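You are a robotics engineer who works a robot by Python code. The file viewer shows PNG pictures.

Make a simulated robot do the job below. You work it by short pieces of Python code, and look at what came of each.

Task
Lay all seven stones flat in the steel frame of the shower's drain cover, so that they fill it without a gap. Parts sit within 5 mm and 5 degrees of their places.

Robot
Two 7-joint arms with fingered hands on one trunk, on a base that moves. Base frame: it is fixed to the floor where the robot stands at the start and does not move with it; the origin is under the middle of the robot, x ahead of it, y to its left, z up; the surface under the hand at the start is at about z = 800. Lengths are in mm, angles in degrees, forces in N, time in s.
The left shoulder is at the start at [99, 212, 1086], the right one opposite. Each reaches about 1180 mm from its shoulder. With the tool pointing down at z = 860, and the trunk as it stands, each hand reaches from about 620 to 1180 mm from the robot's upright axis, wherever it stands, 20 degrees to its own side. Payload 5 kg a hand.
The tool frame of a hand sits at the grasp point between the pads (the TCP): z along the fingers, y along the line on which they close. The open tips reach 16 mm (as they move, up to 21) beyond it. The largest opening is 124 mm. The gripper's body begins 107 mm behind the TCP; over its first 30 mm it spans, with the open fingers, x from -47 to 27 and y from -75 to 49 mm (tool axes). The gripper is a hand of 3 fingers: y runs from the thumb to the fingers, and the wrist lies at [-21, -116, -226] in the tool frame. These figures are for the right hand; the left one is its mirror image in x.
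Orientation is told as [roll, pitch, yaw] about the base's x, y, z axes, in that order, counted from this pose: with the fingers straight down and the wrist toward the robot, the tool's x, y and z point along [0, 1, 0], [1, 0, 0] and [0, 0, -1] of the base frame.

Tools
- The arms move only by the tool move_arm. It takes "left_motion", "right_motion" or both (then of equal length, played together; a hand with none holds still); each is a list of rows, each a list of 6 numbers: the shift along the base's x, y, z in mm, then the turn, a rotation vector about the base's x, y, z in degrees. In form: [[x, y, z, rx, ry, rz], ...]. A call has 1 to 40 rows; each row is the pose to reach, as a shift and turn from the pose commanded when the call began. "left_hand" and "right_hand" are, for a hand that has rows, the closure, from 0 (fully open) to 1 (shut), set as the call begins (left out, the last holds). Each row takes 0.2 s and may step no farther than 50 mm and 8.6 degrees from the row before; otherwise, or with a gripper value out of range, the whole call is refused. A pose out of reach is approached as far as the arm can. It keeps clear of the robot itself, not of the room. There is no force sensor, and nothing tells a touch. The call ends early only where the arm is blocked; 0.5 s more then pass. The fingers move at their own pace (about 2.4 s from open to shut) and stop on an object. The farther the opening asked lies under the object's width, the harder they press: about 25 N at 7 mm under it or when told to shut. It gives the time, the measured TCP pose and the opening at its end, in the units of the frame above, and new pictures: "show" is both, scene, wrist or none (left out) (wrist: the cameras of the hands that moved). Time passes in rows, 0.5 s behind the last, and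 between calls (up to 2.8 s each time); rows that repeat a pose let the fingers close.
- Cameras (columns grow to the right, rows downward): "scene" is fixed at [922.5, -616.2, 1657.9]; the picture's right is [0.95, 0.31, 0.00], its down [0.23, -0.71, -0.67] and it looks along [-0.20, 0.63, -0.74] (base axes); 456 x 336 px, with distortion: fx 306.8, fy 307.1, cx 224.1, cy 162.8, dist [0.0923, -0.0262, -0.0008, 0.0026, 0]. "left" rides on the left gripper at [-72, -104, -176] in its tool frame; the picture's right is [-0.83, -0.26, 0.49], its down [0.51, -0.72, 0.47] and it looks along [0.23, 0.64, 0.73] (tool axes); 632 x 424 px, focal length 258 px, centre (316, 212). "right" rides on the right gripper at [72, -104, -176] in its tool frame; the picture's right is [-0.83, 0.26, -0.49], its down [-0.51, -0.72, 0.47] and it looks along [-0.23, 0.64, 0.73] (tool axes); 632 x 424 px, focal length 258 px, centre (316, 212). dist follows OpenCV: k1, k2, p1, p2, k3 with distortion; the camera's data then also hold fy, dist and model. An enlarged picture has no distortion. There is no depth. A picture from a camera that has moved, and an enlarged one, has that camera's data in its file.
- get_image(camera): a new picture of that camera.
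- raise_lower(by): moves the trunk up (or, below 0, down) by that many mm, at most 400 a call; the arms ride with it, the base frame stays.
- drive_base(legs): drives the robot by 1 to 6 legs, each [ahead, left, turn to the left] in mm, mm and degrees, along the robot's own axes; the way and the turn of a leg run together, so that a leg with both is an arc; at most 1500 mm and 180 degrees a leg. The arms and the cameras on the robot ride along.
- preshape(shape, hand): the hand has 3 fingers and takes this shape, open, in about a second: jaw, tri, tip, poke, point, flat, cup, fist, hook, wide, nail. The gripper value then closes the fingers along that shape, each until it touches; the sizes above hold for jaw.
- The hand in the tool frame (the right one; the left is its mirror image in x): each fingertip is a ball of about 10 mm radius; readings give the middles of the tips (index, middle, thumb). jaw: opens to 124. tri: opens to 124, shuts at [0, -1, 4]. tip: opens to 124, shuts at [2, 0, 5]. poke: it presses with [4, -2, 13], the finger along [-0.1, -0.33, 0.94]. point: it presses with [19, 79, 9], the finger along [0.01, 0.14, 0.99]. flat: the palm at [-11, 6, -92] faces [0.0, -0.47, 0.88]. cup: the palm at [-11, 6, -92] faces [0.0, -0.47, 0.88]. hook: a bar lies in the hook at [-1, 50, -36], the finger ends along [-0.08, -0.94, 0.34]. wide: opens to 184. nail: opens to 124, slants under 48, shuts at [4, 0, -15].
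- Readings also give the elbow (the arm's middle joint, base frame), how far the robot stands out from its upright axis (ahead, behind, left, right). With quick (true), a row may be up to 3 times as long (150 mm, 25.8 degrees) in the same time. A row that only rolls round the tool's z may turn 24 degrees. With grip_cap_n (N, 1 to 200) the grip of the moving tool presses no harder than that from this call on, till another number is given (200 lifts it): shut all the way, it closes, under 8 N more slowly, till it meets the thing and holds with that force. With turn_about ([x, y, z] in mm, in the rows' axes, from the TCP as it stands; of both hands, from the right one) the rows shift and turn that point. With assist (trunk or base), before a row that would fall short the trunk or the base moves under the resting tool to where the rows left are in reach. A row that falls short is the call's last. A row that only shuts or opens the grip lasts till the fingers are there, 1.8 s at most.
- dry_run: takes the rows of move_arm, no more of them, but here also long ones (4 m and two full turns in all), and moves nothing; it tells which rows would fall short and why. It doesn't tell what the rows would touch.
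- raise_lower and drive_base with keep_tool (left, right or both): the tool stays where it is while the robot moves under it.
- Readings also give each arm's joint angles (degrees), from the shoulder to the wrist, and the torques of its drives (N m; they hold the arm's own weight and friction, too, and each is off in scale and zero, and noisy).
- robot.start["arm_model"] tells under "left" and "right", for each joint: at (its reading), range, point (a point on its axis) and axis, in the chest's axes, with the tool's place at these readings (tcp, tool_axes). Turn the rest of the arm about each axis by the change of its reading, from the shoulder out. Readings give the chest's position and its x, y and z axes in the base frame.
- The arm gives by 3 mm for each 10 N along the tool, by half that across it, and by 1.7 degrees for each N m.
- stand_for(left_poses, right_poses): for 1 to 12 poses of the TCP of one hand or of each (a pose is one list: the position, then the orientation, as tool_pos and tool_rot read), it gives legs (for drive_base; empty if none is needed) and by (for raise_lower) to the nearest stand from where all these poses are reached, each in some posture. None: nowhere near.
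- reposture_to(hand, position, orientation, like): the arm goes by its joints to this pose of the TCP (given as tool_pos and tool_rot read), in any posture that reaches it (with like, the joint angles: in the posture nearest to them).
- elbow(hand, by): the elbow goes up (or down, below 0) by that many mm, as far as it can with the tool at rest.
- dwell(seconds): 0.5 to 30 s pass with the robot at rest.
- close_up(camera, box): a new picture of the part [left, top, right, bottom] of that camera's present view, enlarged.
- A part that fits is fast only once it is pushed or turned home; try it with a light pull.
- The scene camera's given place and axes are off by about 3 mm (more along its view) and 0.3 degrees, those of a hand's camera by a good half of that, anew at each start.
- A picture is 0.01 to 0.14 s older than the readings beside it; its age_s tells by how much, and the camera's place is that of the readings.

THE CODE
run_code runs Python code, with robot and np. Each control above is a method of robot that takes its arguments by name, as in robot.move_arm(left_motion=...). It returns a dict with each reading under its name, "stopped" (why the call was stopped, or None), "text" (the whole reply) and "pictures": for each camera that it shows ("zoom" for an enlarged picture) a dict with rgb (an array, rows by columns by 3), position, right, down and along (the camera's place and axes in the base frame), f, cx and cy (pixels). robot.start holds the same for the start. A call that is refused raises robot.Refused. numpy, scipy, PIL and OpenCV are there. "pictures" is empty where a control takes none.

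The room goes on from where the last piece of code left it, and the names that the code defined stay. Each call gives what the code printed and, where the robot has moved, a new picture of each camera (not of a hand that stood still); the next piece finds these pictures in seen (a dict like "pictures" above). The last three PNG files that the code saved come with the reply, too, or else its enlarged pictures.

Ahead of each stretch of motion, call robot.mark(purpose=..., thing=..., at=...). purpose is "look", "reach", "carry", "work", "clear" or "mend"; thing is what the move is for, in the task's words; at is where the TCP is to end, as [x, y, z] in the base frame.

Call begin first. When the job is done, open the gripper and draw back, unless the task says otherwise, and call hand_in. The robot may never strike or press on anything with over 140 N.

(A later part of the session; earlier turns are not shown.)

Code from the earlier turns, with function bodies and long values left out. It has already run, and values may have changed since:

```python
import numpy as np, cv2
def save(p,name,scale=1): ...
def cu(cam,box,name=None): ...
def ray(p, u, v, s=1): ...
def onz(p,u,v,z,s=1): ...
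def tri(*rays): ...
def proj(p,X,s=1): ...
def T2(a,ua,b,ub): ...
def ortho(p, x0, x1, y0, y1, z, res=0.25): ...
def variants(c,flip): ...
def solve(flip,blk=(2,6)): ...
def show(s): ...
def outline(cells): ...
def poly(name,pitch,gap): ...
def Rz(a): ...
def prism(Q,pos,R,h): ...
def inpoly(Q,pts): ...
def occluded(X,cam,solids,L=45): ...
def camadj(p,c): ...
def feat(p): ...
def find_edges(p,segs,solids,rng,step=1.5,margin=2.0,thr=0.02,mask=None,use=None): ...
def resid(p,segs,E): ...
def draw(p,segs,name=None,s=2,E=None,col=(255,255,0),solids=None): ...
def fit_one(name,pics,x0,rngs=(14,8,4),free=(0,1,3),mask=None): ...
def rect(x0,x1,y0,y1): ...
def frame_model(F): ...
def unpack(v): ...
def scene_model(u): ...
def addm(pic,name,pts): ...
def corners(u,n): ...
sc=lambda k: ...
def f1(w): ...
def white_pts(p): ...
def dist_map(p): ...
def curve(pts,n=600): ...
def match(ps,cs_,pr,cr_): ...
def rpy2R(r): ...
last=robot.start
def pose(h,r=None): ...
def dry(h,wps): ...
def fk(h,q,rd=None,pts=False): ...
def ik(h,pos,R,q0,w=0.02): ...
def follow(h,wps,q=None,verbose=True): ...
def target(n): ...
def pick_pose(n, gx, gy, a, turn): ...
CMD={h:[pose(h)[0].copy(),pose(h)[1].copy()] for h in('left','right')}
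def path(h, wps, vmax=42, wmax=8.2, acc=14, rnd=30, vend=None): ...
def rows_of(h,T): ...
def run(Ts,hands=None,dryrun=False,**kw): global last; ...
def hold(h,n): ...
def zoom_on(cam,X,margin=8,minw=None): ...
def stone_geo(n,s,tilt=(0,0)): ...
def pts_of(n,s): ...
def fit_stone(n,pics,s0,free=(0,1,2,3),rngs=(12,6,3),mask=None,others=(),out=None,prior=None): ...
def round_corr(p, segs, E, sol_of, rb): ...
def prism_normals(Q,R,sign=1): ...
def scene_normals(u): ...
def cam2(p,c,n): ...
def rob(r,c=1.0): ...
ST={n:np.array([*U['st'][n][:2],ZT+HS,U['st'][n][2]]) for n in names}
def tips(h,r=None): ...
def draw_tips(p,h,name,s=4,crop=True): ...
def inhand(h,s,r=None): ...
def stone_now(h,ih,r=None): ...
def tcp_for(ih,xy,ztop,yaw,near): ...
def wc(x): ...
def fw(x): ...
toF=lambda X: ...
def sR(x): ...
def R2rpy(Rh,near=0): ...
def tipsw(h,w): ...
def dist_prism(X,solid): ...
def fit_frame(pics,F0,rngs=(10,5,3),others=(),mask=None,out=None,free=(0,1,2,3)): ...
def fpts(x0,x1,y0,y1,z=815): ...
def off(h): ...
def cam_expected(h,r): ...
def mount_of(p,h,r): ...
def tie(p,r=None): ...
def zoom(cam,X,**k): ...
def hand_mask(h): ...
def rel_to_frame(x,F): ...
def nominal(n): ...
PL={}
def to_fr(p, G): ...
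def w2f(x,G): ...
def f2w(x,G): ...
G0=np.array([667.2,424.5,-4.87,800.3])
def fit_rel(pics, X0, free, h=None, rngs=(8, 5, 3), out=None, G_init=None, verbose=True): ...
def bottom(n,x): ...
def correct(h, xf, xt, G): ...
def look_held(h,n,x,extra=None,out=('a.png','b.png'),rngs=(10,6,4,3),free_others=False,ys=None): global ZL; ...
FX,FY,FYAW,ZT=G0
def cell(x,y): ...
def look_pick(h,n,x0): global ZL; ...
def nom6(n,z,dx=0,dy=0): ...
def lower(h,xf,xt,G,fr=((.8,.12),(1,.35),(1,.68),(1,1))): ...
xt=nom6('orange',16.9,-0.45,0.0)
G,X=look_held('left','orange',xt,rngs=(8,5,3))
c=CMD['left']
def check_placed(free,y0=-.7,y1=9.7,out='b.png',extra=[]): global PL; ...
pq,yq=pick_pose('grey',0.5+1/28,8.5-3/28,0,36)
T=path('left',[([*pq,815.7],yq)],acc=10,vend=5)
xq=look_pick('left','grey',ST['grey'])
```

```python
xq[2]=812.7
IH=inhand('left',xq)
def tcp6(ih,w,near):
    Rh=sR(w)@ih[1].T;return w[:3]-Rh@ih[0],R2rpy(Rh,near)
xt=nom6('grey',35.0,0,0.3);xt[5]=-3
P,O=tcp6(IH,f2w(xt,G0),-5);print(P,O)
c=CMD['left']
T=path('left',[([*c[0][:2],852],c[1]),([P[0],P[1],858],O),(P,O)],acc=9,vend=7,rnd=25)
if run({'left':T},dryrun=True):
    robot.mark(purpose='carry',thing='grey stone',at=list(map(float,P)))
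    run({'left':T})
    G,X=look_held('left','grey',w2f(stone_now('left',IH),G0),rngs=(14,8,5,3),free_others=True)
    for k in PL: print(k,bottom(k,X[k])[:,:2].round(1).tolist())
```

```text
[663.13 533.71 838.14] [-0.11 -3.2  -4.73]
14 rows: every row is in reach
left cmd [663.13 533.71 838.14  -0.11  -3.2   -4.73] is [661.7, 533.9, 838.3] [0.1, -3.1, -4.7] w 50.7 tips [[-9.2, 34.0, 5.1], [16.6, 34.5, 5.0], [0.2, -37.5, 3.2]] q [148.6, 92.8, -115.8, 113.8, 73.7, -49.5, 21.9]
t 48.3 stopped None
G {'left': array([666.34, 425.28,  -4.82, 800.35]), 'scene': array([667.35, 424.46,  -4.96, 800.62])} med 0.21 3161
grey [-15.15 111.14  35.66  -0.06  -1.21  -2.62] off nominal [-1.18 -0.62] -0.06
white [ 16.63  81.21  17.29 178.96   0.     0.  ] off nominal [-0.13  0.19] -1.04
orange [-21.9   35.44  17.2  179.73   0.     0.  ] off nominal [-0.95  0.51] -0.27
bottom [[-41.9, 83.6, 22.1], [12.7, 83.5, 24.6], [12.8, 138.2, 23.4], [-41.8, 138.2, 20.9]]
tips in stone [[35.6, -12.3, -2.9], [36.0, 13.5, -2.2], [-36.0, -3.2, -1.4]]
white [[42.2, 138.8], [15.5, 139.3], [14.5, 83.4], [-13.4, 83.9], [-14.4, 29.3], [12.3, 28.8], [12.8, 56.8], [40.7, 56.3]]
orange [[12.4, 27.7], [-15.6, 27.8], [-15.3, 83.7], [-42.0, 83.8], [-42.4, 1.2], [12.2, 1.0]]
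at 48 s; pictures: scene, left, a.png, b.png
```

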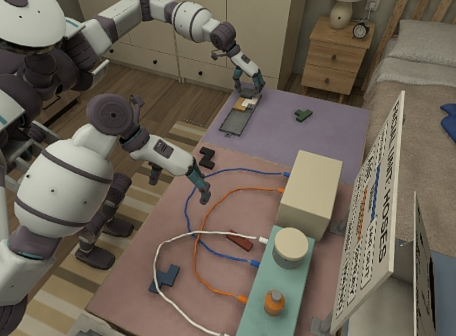

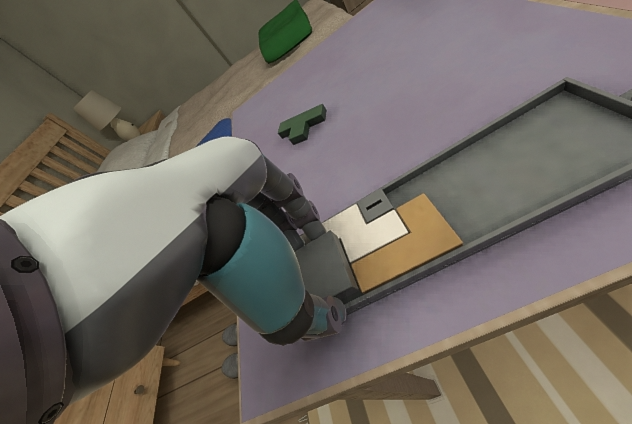

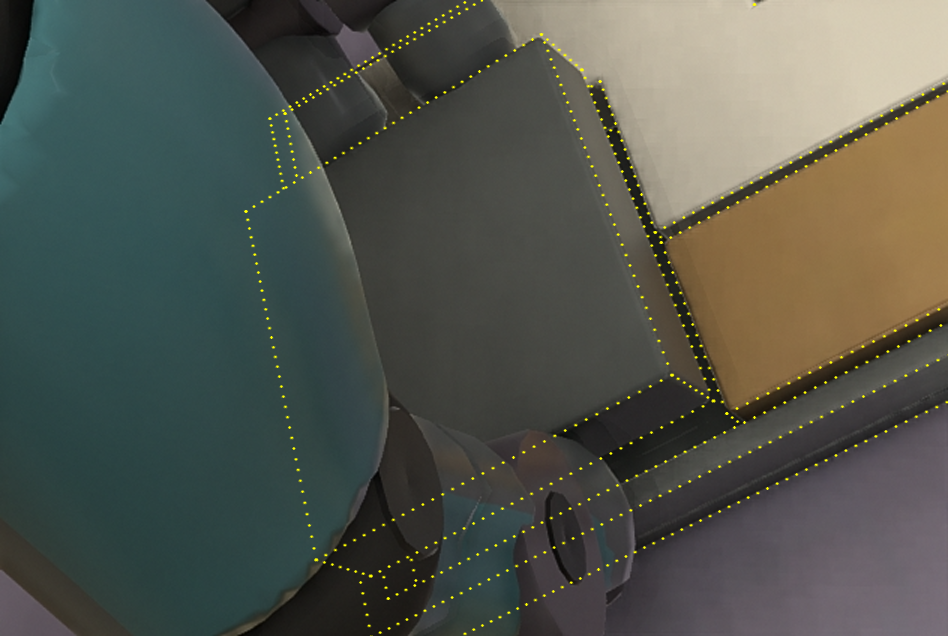

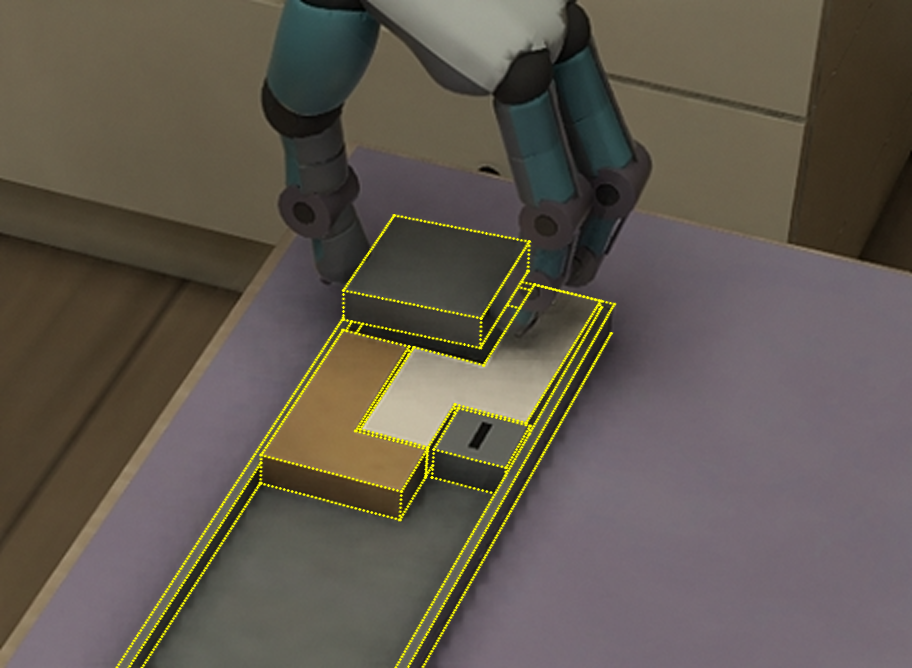

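```python
for k in PL: PL[k]=X[k].copy()
xt=np.array([-14.3,112.05,27.7,-0.2,0,-3.8])
T=lower('left',X['grey'],xt,G['left'],fr=((.8,.15),(1,.5),(1,.8),(1,1)))
robot.mark(purpose='carry',thing='grey stone',at=list(map(float,T[-1][:3])))
run({'left':T});print(last['left_joint torques'])
G,X=look_held('left','grey',xt,rngs=(8,5,3),free_others=True)
for k in PL: print(k,bottom(k,X[k])[:,:2].round(1).tolist())
```

```text
left cmd [664.   534.5  830.13   1.11  -4.38  -4.91] is [663.1, 534.0, 831.1] [1.2, -4.4, -4.8] w 50.7 tips [[-9.2, 34.0, 5.1], [16.6, 34.5, 5.0], [0.2, -37.5, 3.2]] q [147.7, 93.1, -116.2, 114.4, 70.7, -47.6, 23.3]
t 49.3 stopped None
[14.62, -12.6, 19.62, 0.87, -0.12, 1.36, -0.02]
G {'left': array([666.42, 424.61,  -4.75, 799.92]), 'scene': array([667.29, 424.51,  -4.94, 800.62])} med 0.25 3154
grey [-13.73 111.87  28.81  -0.05  -0.4   -4.22] off nominal [0.24 0.11] -0.05
white [ 16.68  81.23  17.29 178.87   0.     0.  ] off nominal [-0.09  0.2 ] -1.13
orange [-21.88  35.42  17.2  179.71   0.     0.  ] off nominal [-0.93  0.5 ] -0.29
bottom [[-40.0, 84.5, 14.1], [14.4, 84.4, 18.1], [14.5, 139.1, 17.7], [-40.0, 139.1, 13.7]]
tips in stone [[35.5, -12.2, -3.0], [36.0, 13.6, -2.2], [-36.0, -2.8, -1.1]]
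white [[42.3, 138.8], [15.7, 139.3], [14.6, 83.4], [-13.4, 84.0], [-14.5, 29.4], [12.2, 28.8], [12.8, 56.8], [40.7, 56.2]]
orange [[12.4, 27.6], [-15.6, 27.8], [-15.3, 83.7], [-42.0, 83.8], [-42.4, 1.2], [12.2, 0.9]]
at 49 s; pictures: scene, left, a.png, b.png
```

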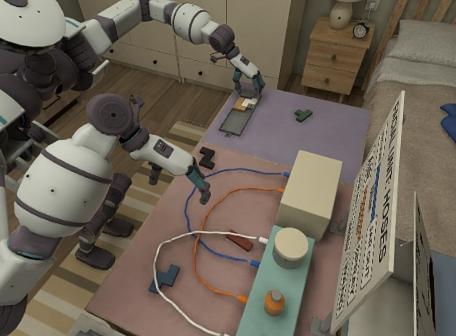

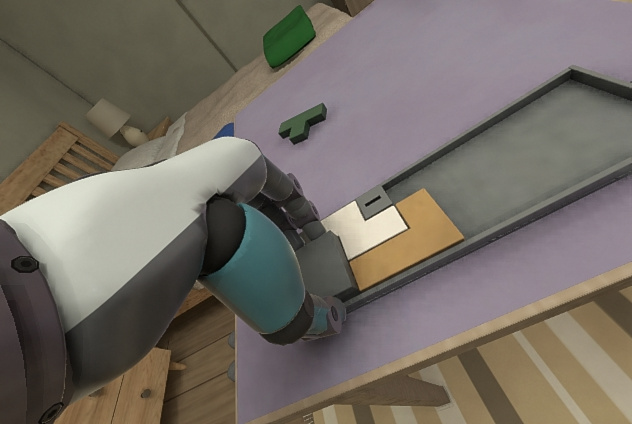

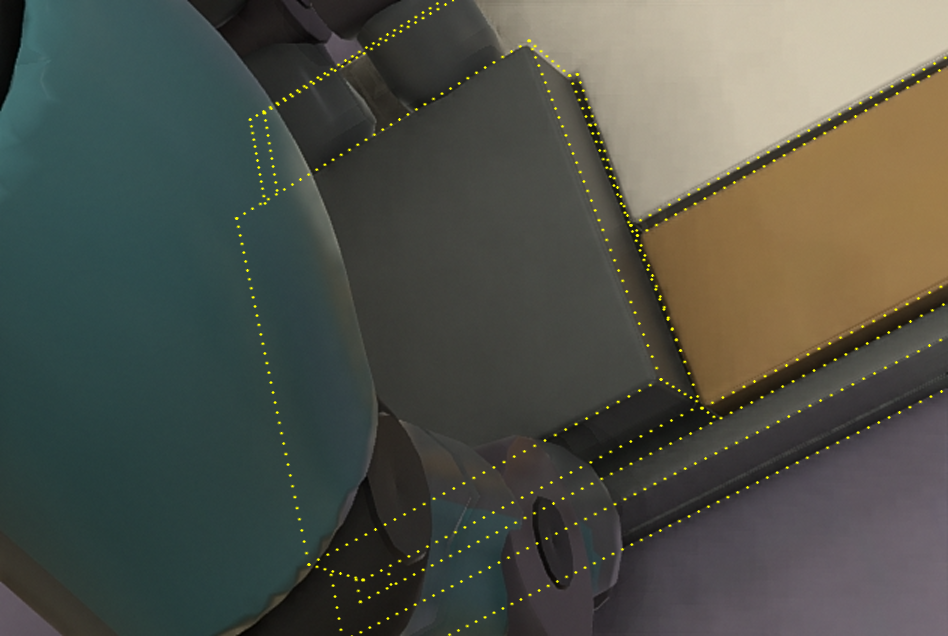

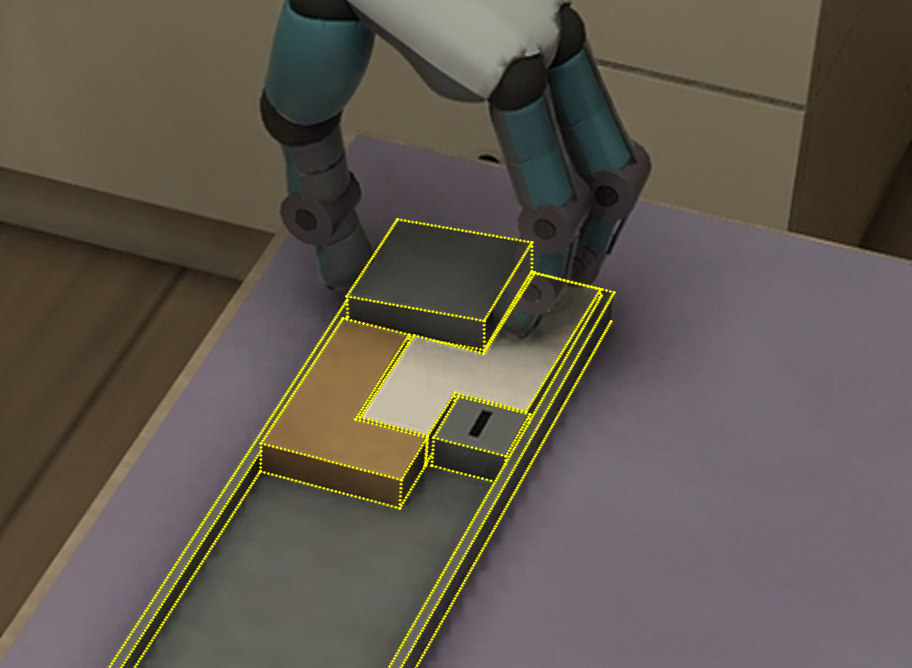

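```python
c=CMD['left'];ex=Rz(FYAW)[:,0];ey=Rz(FYAW)[:,1]
T=np.array([np.r_[c[0]-ex*1.3+ey*0.15+[0,0,-0.2],c[1]]])
robot.mark(purpose='carry',thing='grey stone',at=list(map(float,T[-1][:3])))
run({'left':T});print(last['left_joint torques'])
G,X=look_held('left','grey',X['grey']+[-1,0,0,0,0,0],rngs=(8,5,3),free_others=True)
```

```text
left cmd [662.72 534.76 829.93   1.11  -4.38  -4.91] is [663.0, 534.4, 831.8] [1.2, -4.5, -4.8] w 51.3 tips [[-9.2, 34.0, 5.1], [16.6, 34.5, 5.0], [0.2, -36.7, 3.0]] q [147.6, 93.3, -116.1, 114.5, 70.7, -47.4, 23.2]
t 49.7 stopped None
[13.04, -11.66, 17.76, 1.38, -0.16, 0.88, 0.08]
G {'left': array([667.29, 424.65,  -4.77, 800.63]), 'scene': array([667.31, 424.61,  -4.95, 800.62])} med 0.25 3091
grey [-14.52 111.26  29.1   -1.01  -0.46  -4.21] off nominal [-0.55 -0.5 ] -1.01
white [ 16.67  81.25  17.29 178.9    0.     0.  ] off nominal [-0.1   0.22] -1.1
orange [-21.86  35.42  17.2  179.68   0.     0.  ] off nominal [-0.9   0.49] -0.32
bottom [[-41.3, 84.3, 14.4], [13.2, 83.4, 18.4], [14.1, 138.0, 18.0], [-40.3, 138.9, 14.0]]
tips in stone [[35.5, -10.7, -3.2], [35.5, 15.1, -2.4], [-35.4, -2.6, -1.2]]
at 50 s; pictures: scene, a.png, b.png
```

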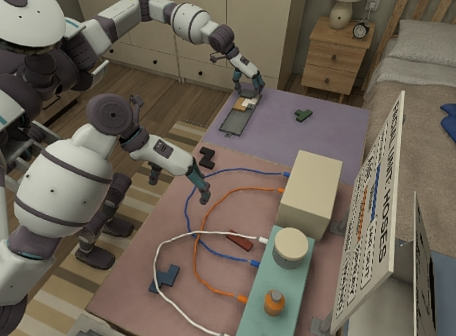

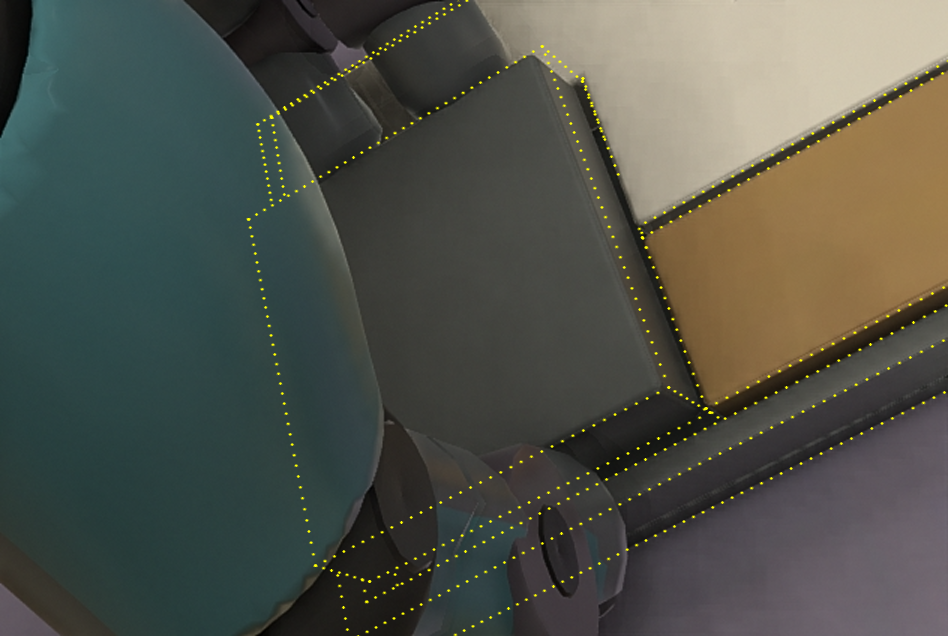

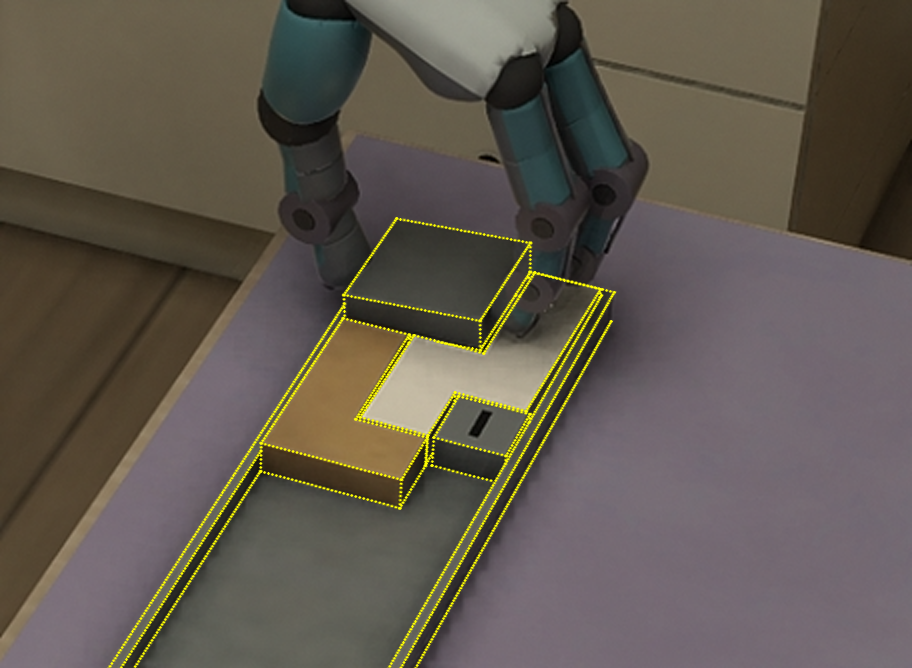

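```python
def bright(p,name,s=2,g=0.6):
    im=cv2.resize(p['rgb'],None,fx=s,fy=s,interpolation=cv2.INTER_CUBIC);save(np.uint8(255*(im/255.)**g),name)
bright(ZL[0],'c.png')
G,X=fit_rel(ZL,{**PL,'grey':np.array([-14.5,112.0,29.0,0,-0.4,-4.2])},{'grey':range(6),'white':(0,1,3),'orange':(0,1,3)},h='left',rngs=(4,3,2),out=['a.png'])
print(bottom('grey',X['grey']))
```

```text
G {'left': array([667.23, 424.64,  -4.79, 800.73]), 'scene': array([667.28, 424.45,  -4.94, 800.62])} med 0.24 3186
grey [-14.48 112.39  28.63  -0.21  -0.17  -4.28] off nominal [-0.51  0.63] -0.21
white [ 16.66  81.25  17.29 178.91   0.     0.  ] off nominal [-0.11  0.23] -1.09
orange [-21.86  35.45  17.2  179.71   0.     0.  ] off nominal [-0.91  0.52] -0.29
[[-40.86  85.14  13.77]
 [ 13.62  84.94  17.85]
 [ 13.83 139.57  17.7 ]
 [-40.65 139.77  13.62]]
at 50 s; pictures: c.png, a.png
```

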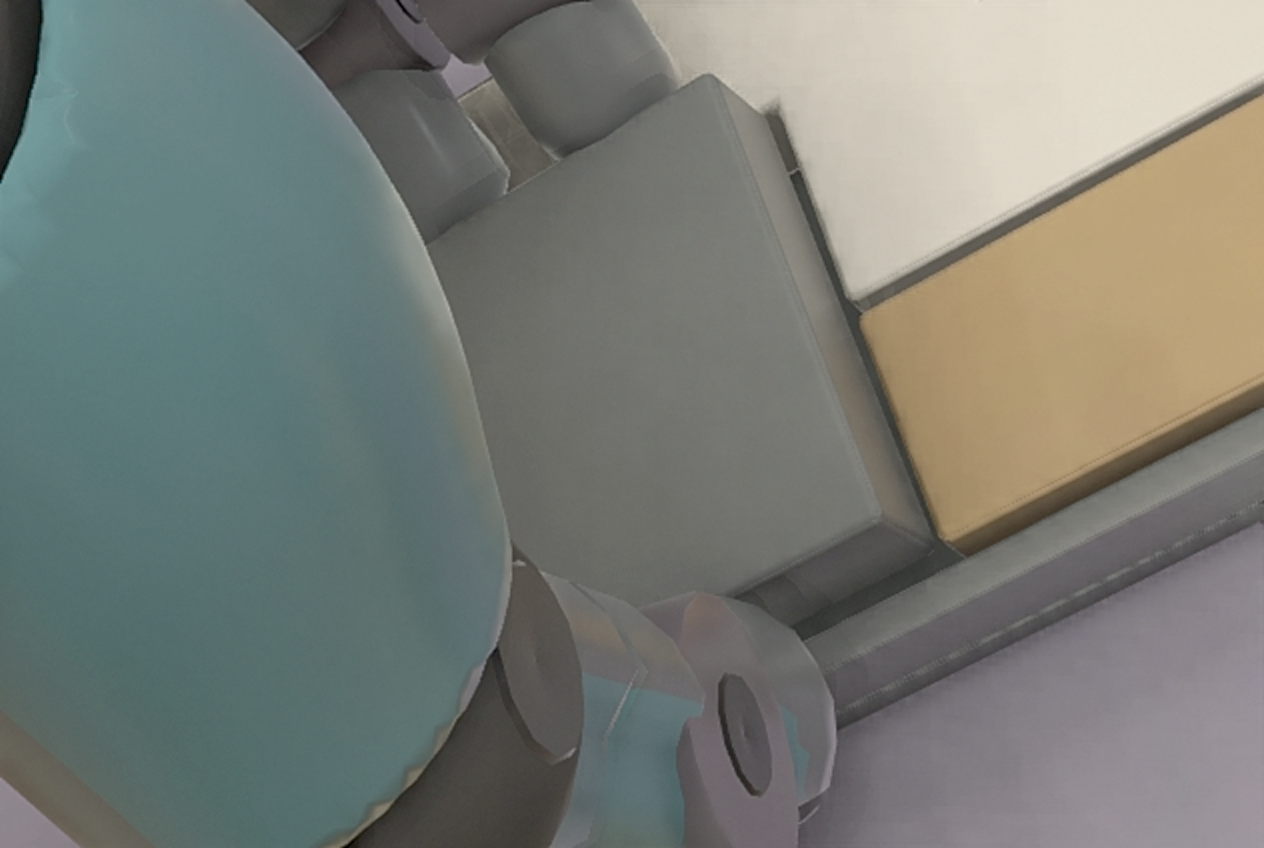

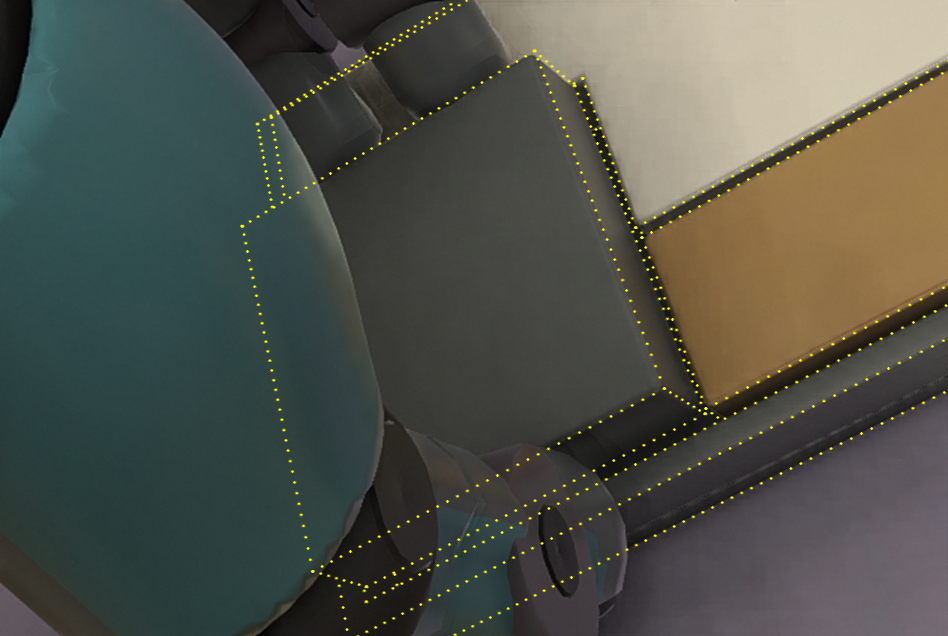

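```python
robot.mark(purpose='clear',thing='grey stone',at=list(map(float,CMD['left'][0])))
run({'left':hold('left',1)},{'left':1-63/124})
xs=X['grey'].copy();xs[2]=17.2;xs[4:]=0;xs[0]+=.4
G,X=look_held('left','grey',xs,rngs=(5,3,2),free_others=True);bright(ZL[0],'c.png')
```

```text
left cmd [662.72 534.76 829.93   1.11  -4.38  -4.91] is [662.9, 534.6, 830.8] [1.2, -4.4, -4.8] w 64.6 tips [[-8.3, 42.2, 5.1], [15.8, 43.7, 3.9], [-0.3, -41.6, 3.1]] q [147.6, 93.3, -116.1, 114.5, 70.7, -47.5, 23.3]
t 51.0 stopped None
G {'left': array([667.44, 424.68,  -4.79, 800.56]), 'scene': array([667.28, 424.45,  -4.92, 800.62])} med 0.25 3084
grey [-13.81 111.14  17.73  -2.36   0.21  -2.11] off nominal [ 0.16 -0.62] -2.36
white [ 16.5   81.23  17.29 179.17   0.     0.  ] off nominal [-0.27  0.2 ] -0.83
orange [-21.86  35.38  17.2  179.74   0.     0.  ] off nominal [-0.91  0.46] -0.26
bottom [[-41.7, 85.0, 3.7], [12.8, 82.8, 5.7], [15.1, 137.4, 5.9], [-39.5, 139.6, 3.9]]
tips in stone [[43.3, -8.4, 9.0], [43.8, 15.7, 10.6], [-40.7, -3.9, 7.7]]
at 51 s; pictures: scene, left, a.png, b.png, c.png
```

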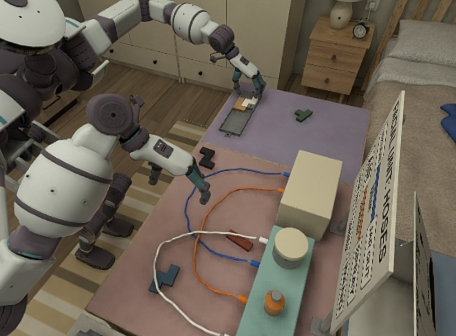

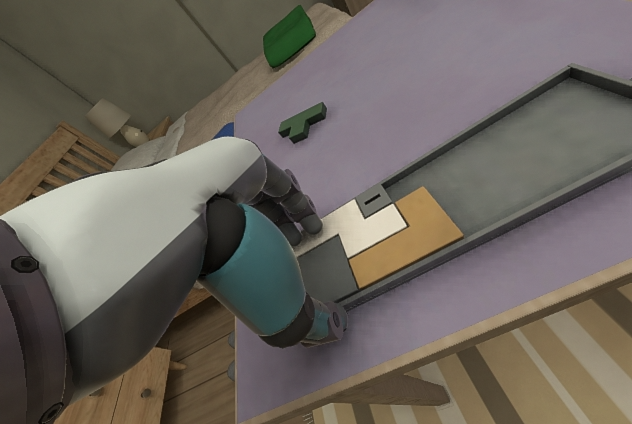

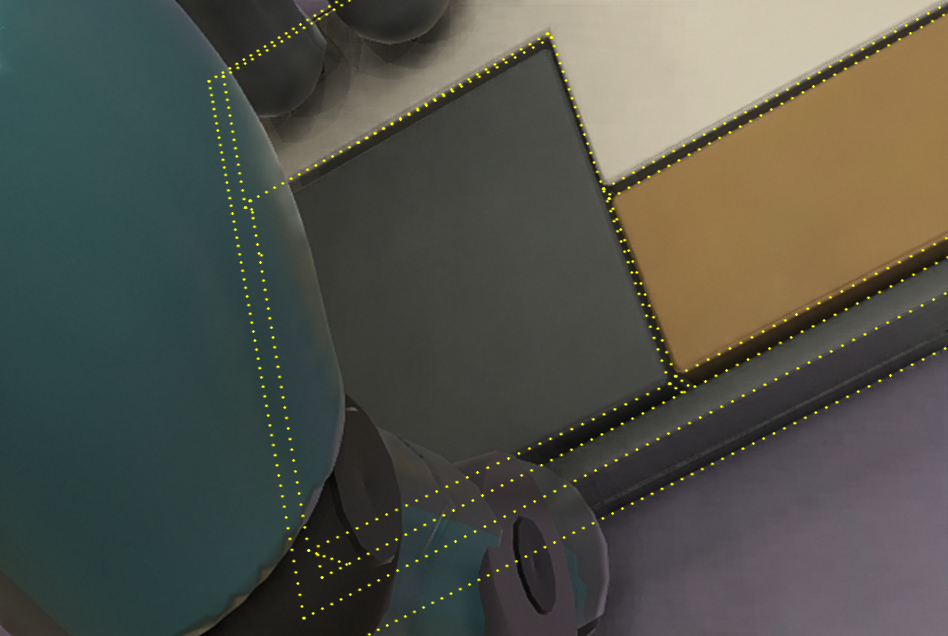

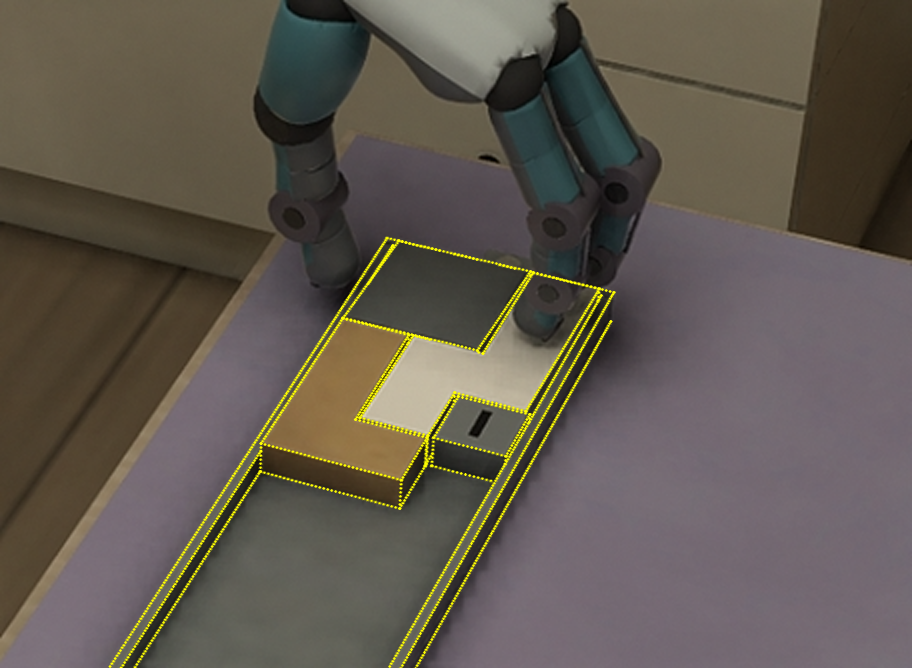

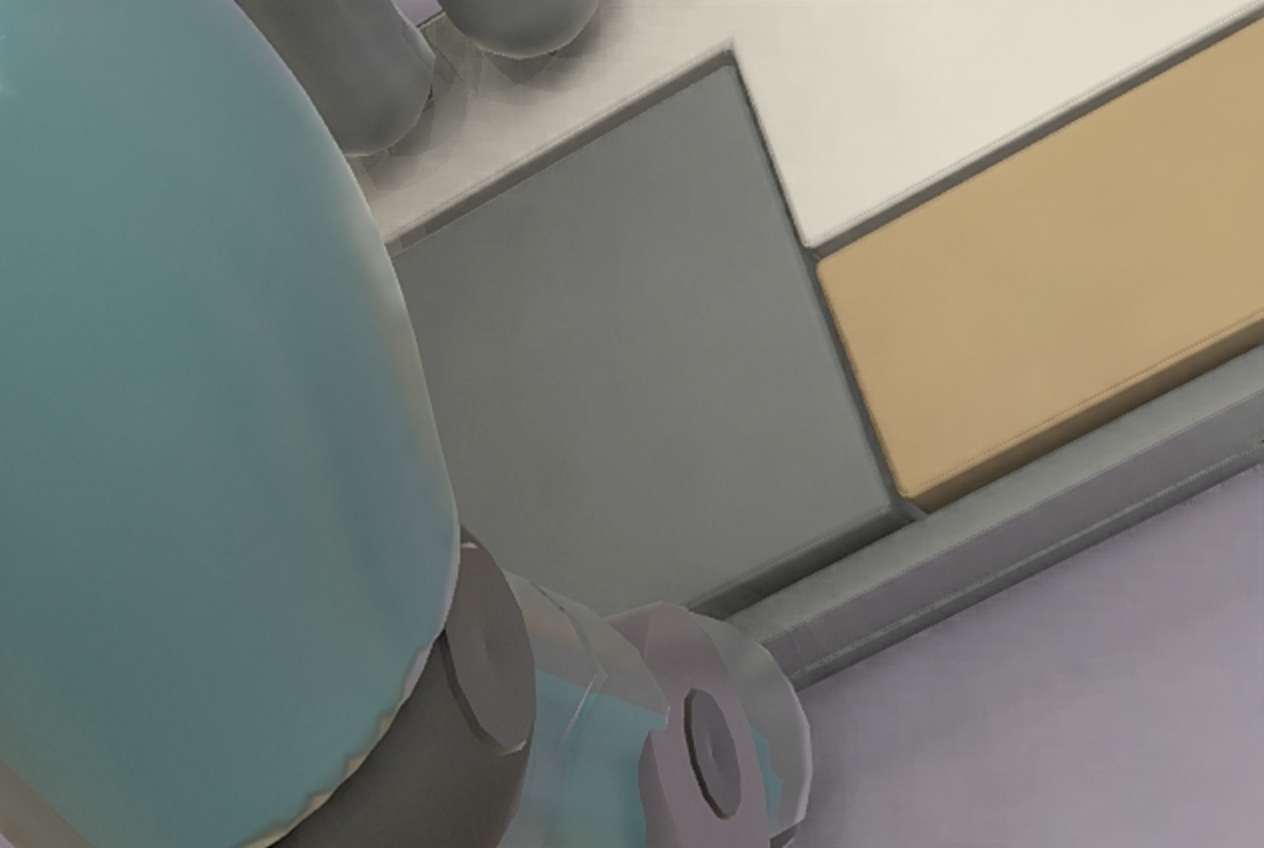

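```python
PL['white']=X['white'].copy();PL['orange']=X['orange'].copy();PL['grey']=np.array([-14.2,112.1,17.2,-0.3,0,0])
pg,yg=pick_pose('green',1-3/28,0.5-1/28,-90,-68);print(pg,yg)
c=CMD['left']
T=path('left',[(c[0]+[0,0,35],c[1]),([*pg,868],yg),([*pg,846],yg)],acc=12,vend=10,rnd=25)
if run({'left':T},dryrun=True):
    robot.mark(purpose='reach',thing='green stone',at=[*map(float,pg),846])
    run({'left':T},{'left':1-69/124})
    zl=zoom('left',pts_of('green',ST['green']))
    xg=fit_stone('green',[zl],ST['green'],mask=hand_mask('left'),out=['a.png'])
    xg=fit_stone('green',[zl],ST['green'],free=(0,1,3),mask=hand_mask('left'))
    bright(zoom('scene',fpts(-.7,2.7,3.5,9.7),margin=2),'b.png',g=0.8)
```

```text
[918.14 481.72] -27.46203569548703
11 rows: every row is in reach
left cmd [918.14 481.72 846.     0.     0.   -27.46] is [917.8, 481.8, 845.8] [0.3, 0.1, -27.5] w 68.6 tips [[-9.4, 44.2, 5.3], [15.8, 43.7, 3.9], [0.0, -44.7, 2.5]] q [134.4, 57.0, -106.4, 68.2, 111.4, -48.2, -23.3]
t 53.8 stopped None
green fit [925.6  482.93 812.02 -27.7    0.     0.  ] moved [ 0.76  1.31 -1.28 -0.24  0.    0.  ] med res 0.42 n 310 inl 235
green fit [924.82 482.98 813.3  -27.64   0.     0.  ] moved [-0.01  1.37  0.   -0.17  0.    0.  ] med res 0.5 n 308 inl 208
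at 54 s; pictures: scene, left, a.png, b.png
```

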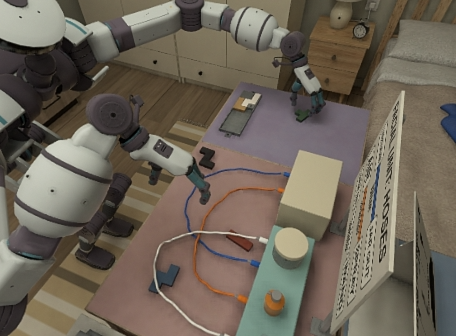

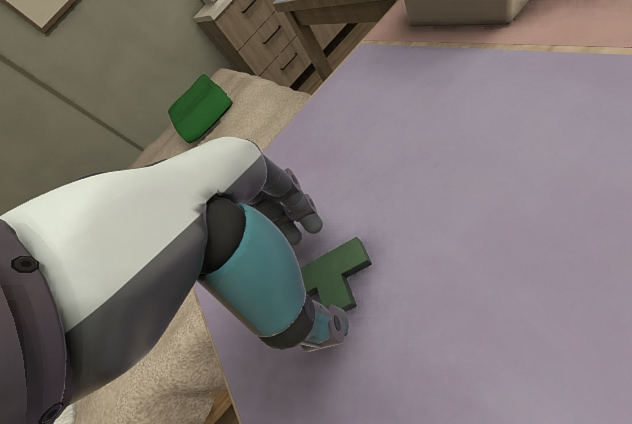

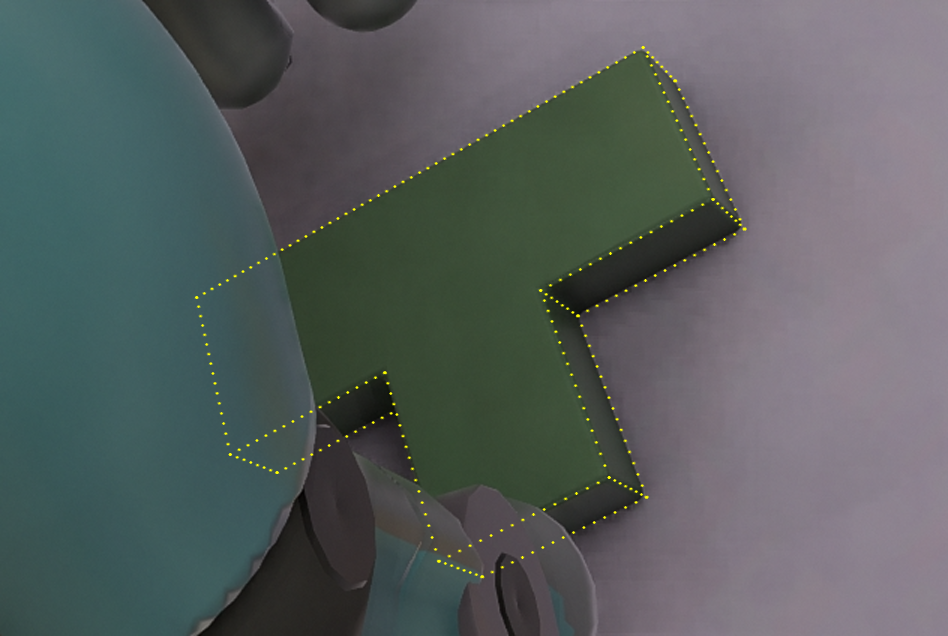

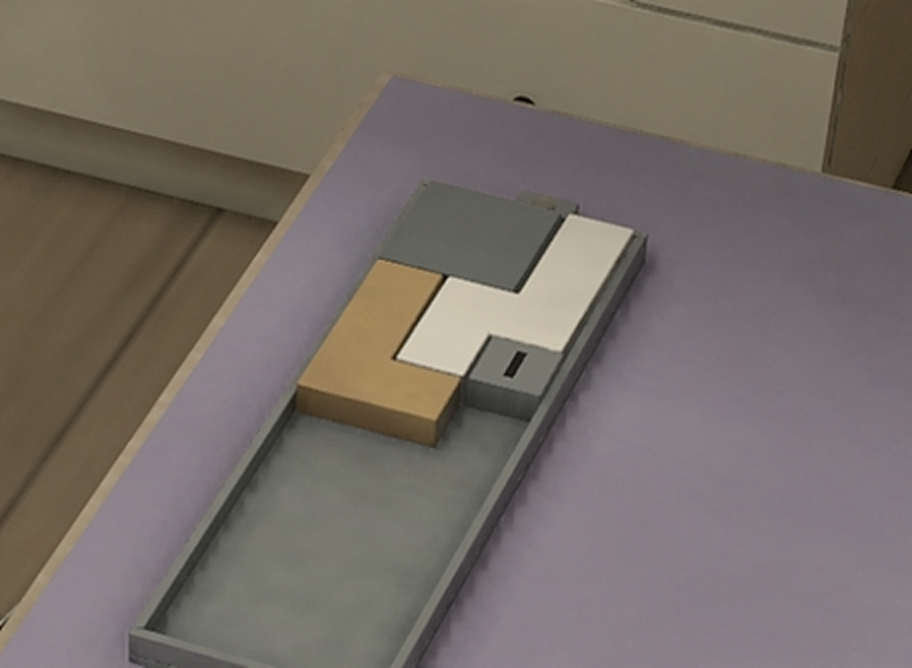

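```python
ST['green']=np.array([925.3,482.9,812.6,-27.65])
pg,yg=pick_pose('green',1-3/28,0.5-1/28,-90,-68)
T=path('left',[([*pg,815.1],yg)],acc=10,vend=5)
robot.mark(purpose='reach',thing='green stone',at=[*map(float,pg),815])
run({'left':T});print(tips('left'),last['left_joint torques'])
run({'left':hold('left',2)},{'left':1.0},grip_cap_n=6);print(tips('left'),last['left_joint torques'])
xg=look_pick('left','green',ST['green'])
```

```text
left cmd [918.61 483.03 815.1    0.     0.   -27.65] is [917.9, 483.5, 816.6] [0.3, 0.1, -27.5] w 68.5 tips [[-9.4, 44.2, 5.3], [15.8, 43.7, 3.9], [0.0, -44.7, 2.5]] q [131.4, 56.9, -105.5, 67.6, 111.3, -46.2, -24.3]
t 54.9 stopped None
[[952.77 454.78 811.17]
 [963.96 477.36 812.71]
 [878.25 504.15 814.18]] [35.85, -1.97, 17.13, -0.99, 0.56, 0.92, -0.07]
left cmd [918.61 483.03 815.1    0.     0.   -27.65] is [917.8, 483.1, 817.0] [0.3, 0.0, -27.5] w 52.9 tips [[-8.3, 34.0, 5.0], [16.2, 35.0, 5.6], [-0.1, -38.7, 3.9]] q [131.4, 56.9, -105.5, 67.7, 111.3, -46.1, -24.3]
t 56.0 stopped None
[[944.14 460.06 811.96]
 [956.34 481.33 811.48]
 [883.44 500.9  813.1 ]] [35.58, -0.64, 16.35, -1.76, 0.46, 1.0, 0.0]
green fit [924.33 483.34 813.23 -27.88   0.     0.  ] moved [-0.97  0.44  0.63 -0.23  0.    0.  ] med res 0.53 n 244 inl 184
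tips in stone [[28.4, -11.3, -1.3], [29.2, 13.2, -1.7], [-44.4, -3.6, -0.1]]
at 56 s; pictures: scene, left, a.png, b.png
```

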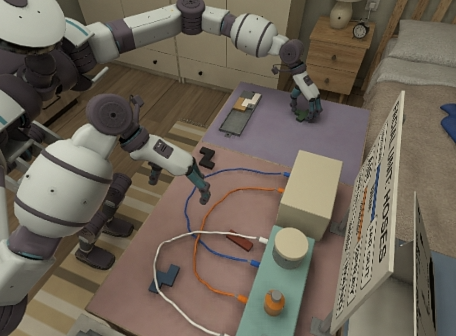

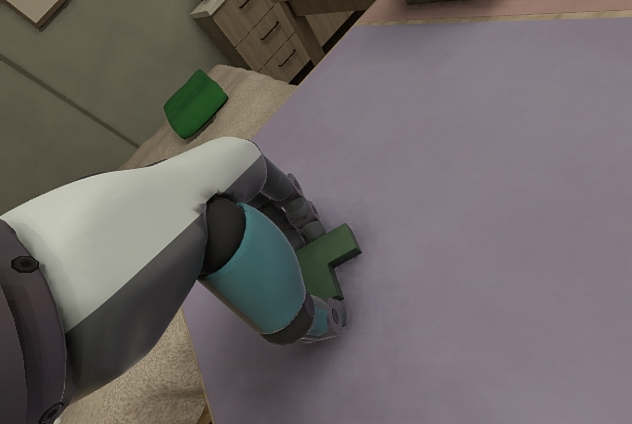

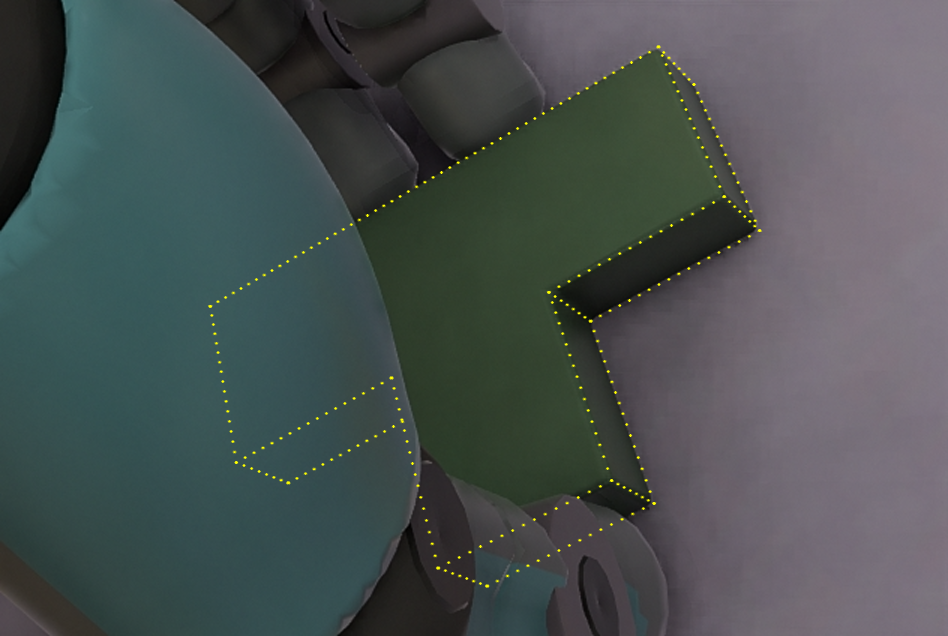

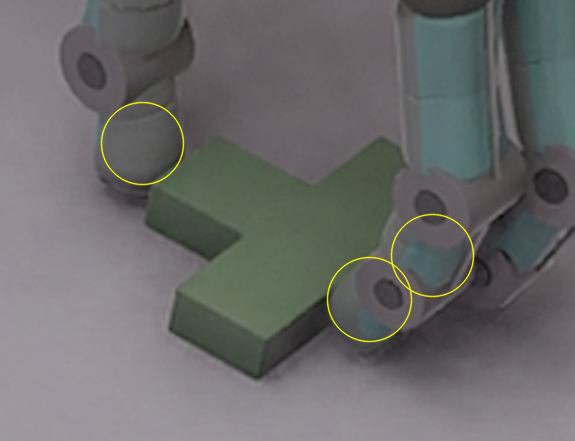

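```python
IH=inhand('left',xg)
xt=nom6('green',32.5,0,0.3);xt[4]=-3
P,O=tcp6(IH,f2w(xt,G0),-95);print(P,O)
c=CMD['left']
T=path('left',[([*c[0][:2],850],c[1]),([P[0],P[1],854],O),(P,O)],acc=7,vend=7,rnd=25)
if run({'left':T},dryrun=True):
    robot.mark(purpose='carry',thing='green stone',at=list(map(float,P)))
    run({'left':T})
    G,X=look_held('left','green',w2f(stone_now('left',IH),G0),rngs=(12,7,4,2.5))
```

```text
[654.39 312.59 836.27] [  0.28  -3.   -94.49]
15 rows: every row is in reach
left cmd [654.39 312.59 836.27   0.28  -3.   -94.49] is [655.0, 314.2, 836.8] [0.2, -3.1, -94.6] w 50.9 tips [[-9.4, 34.4, 4.7], [16.9, 33.3, 5.2], [0.4, -37.1, 2.9]] q [128.3, 69.9, -97.4, 102.9, 127.3, -67.8, -71.0]
t 59.4 stopped None
G {'left': array([667.36, 425.73,  -4.79, 801.11]), 'scene': array([667.6 , 424.57,  -4.97, 800.62])} med 0.29 3017
green [  -0.1  -118.33   33.01  -89.61   -2.33   -0.9 ] off nominal [-0.1   0.42] 0.39
bottom [[-13.5, -84.7, 18.5], [-13.3, -112.6, 19.6], [-41.2, -112.8, 19.2], [-41.0, -139.5, 20.3], [41.5, -138.9, 21.6], [41.3, -112.2, 20.5], [13.4, -112.4, 20.0], [13.2, -84.5, 18.9]]
tips in stone [[28.4, -12.4, -1.1], [27.4, 13.9, -2.0], [-43.1, -2.3, -0.4]]
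at 59 s; pictures: scene, left, a.png, b.png
```

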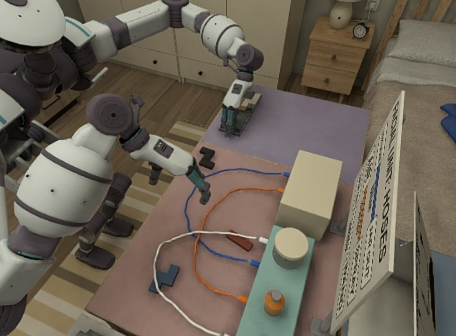

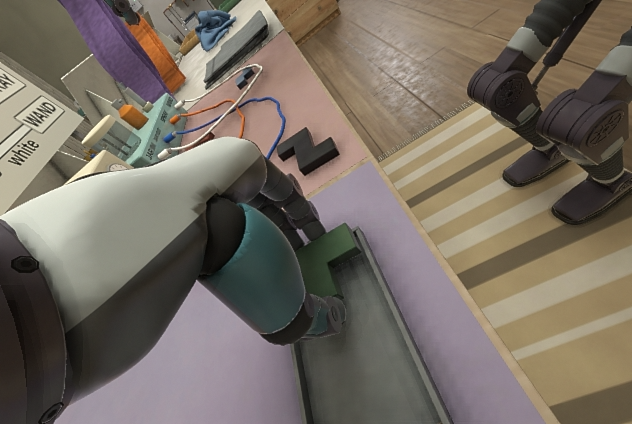

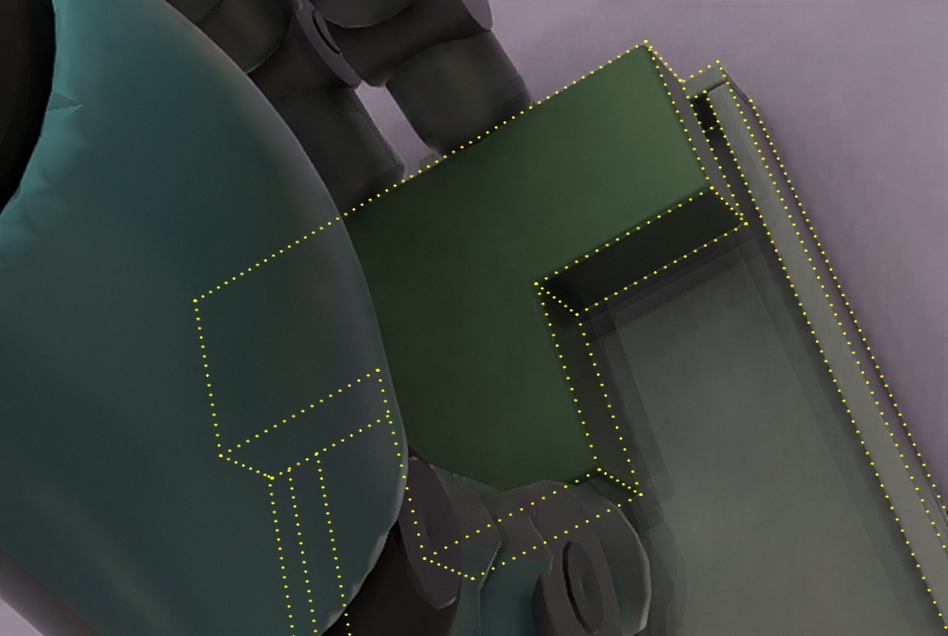

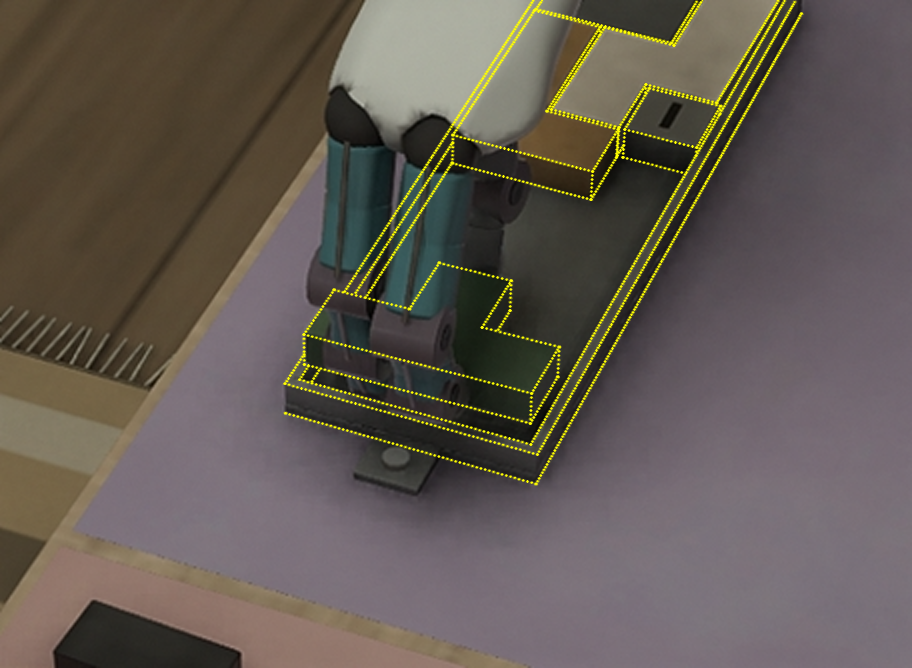

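```python
xt=nom6('green',23.6,0,1.1);xt[4]=-2.5
T=lower('left',X['green'],xt,G['left'],fr=((.8,.15),(1,.5),(1,.8),(1,1)))
robot.mark(purpose='carry',thing='green stone',at=list(map(float,T[-1][:3])))
run({'left':T});print(last['left_joint torques'])
G,X=look_held('left','green',xt,rngs=(7,4,2.5));bright(zoom('left',fpts(-.7,.6,-.7,.7)),'c.png')
```

```text
left cmd [654.63 313.28 826.89  -0.61  -3.16 -94.85] is [654.8, 312.7, 826.2] [-0.5, -3.4, -95.1] w 50.9 tips [[-9.4, 34.4, 4.7], [16.9, 33.3, 5.2], [0.4, -37.1, 2.9]] q [128.8, 69.2, -99.3, 102.0, 128.3, -67.7, -72.3]
t 60.5 stopped None
[28.85, -0.72, 18.27, 0.27, 1.39, 0.43, 0.02]
G {'left': array([667.34, 424.94,  -4.84, 799.95]), 'scene': array([667.61, 424.59,  -4.95, 800.62])} med 0.29 2786
green [  -0.49 -118.43   24.24  269.75   -2.54    0.23] off nominal [-0.49  0.32] -0.25
bottom [[-13.7, -84.7, 9.9], [-13.9, -112.6, 11.1], [-41.8, -112.5, 11.2], [-41.9, -139.1, 12.4], [40.7, -139.5, 12.1], [40.8, -112.8, 10.9], [12.8, -112.7, 11.0], [12.9, -84.8, 9.7]]
tips in stone [[29.0, -12.0, -1.9], [28.0, 14.3, -2.5], [-42.5, -2.2, -1.2]]
at 61 s; pictures: scene, left, a.png, b.png, c.png
```

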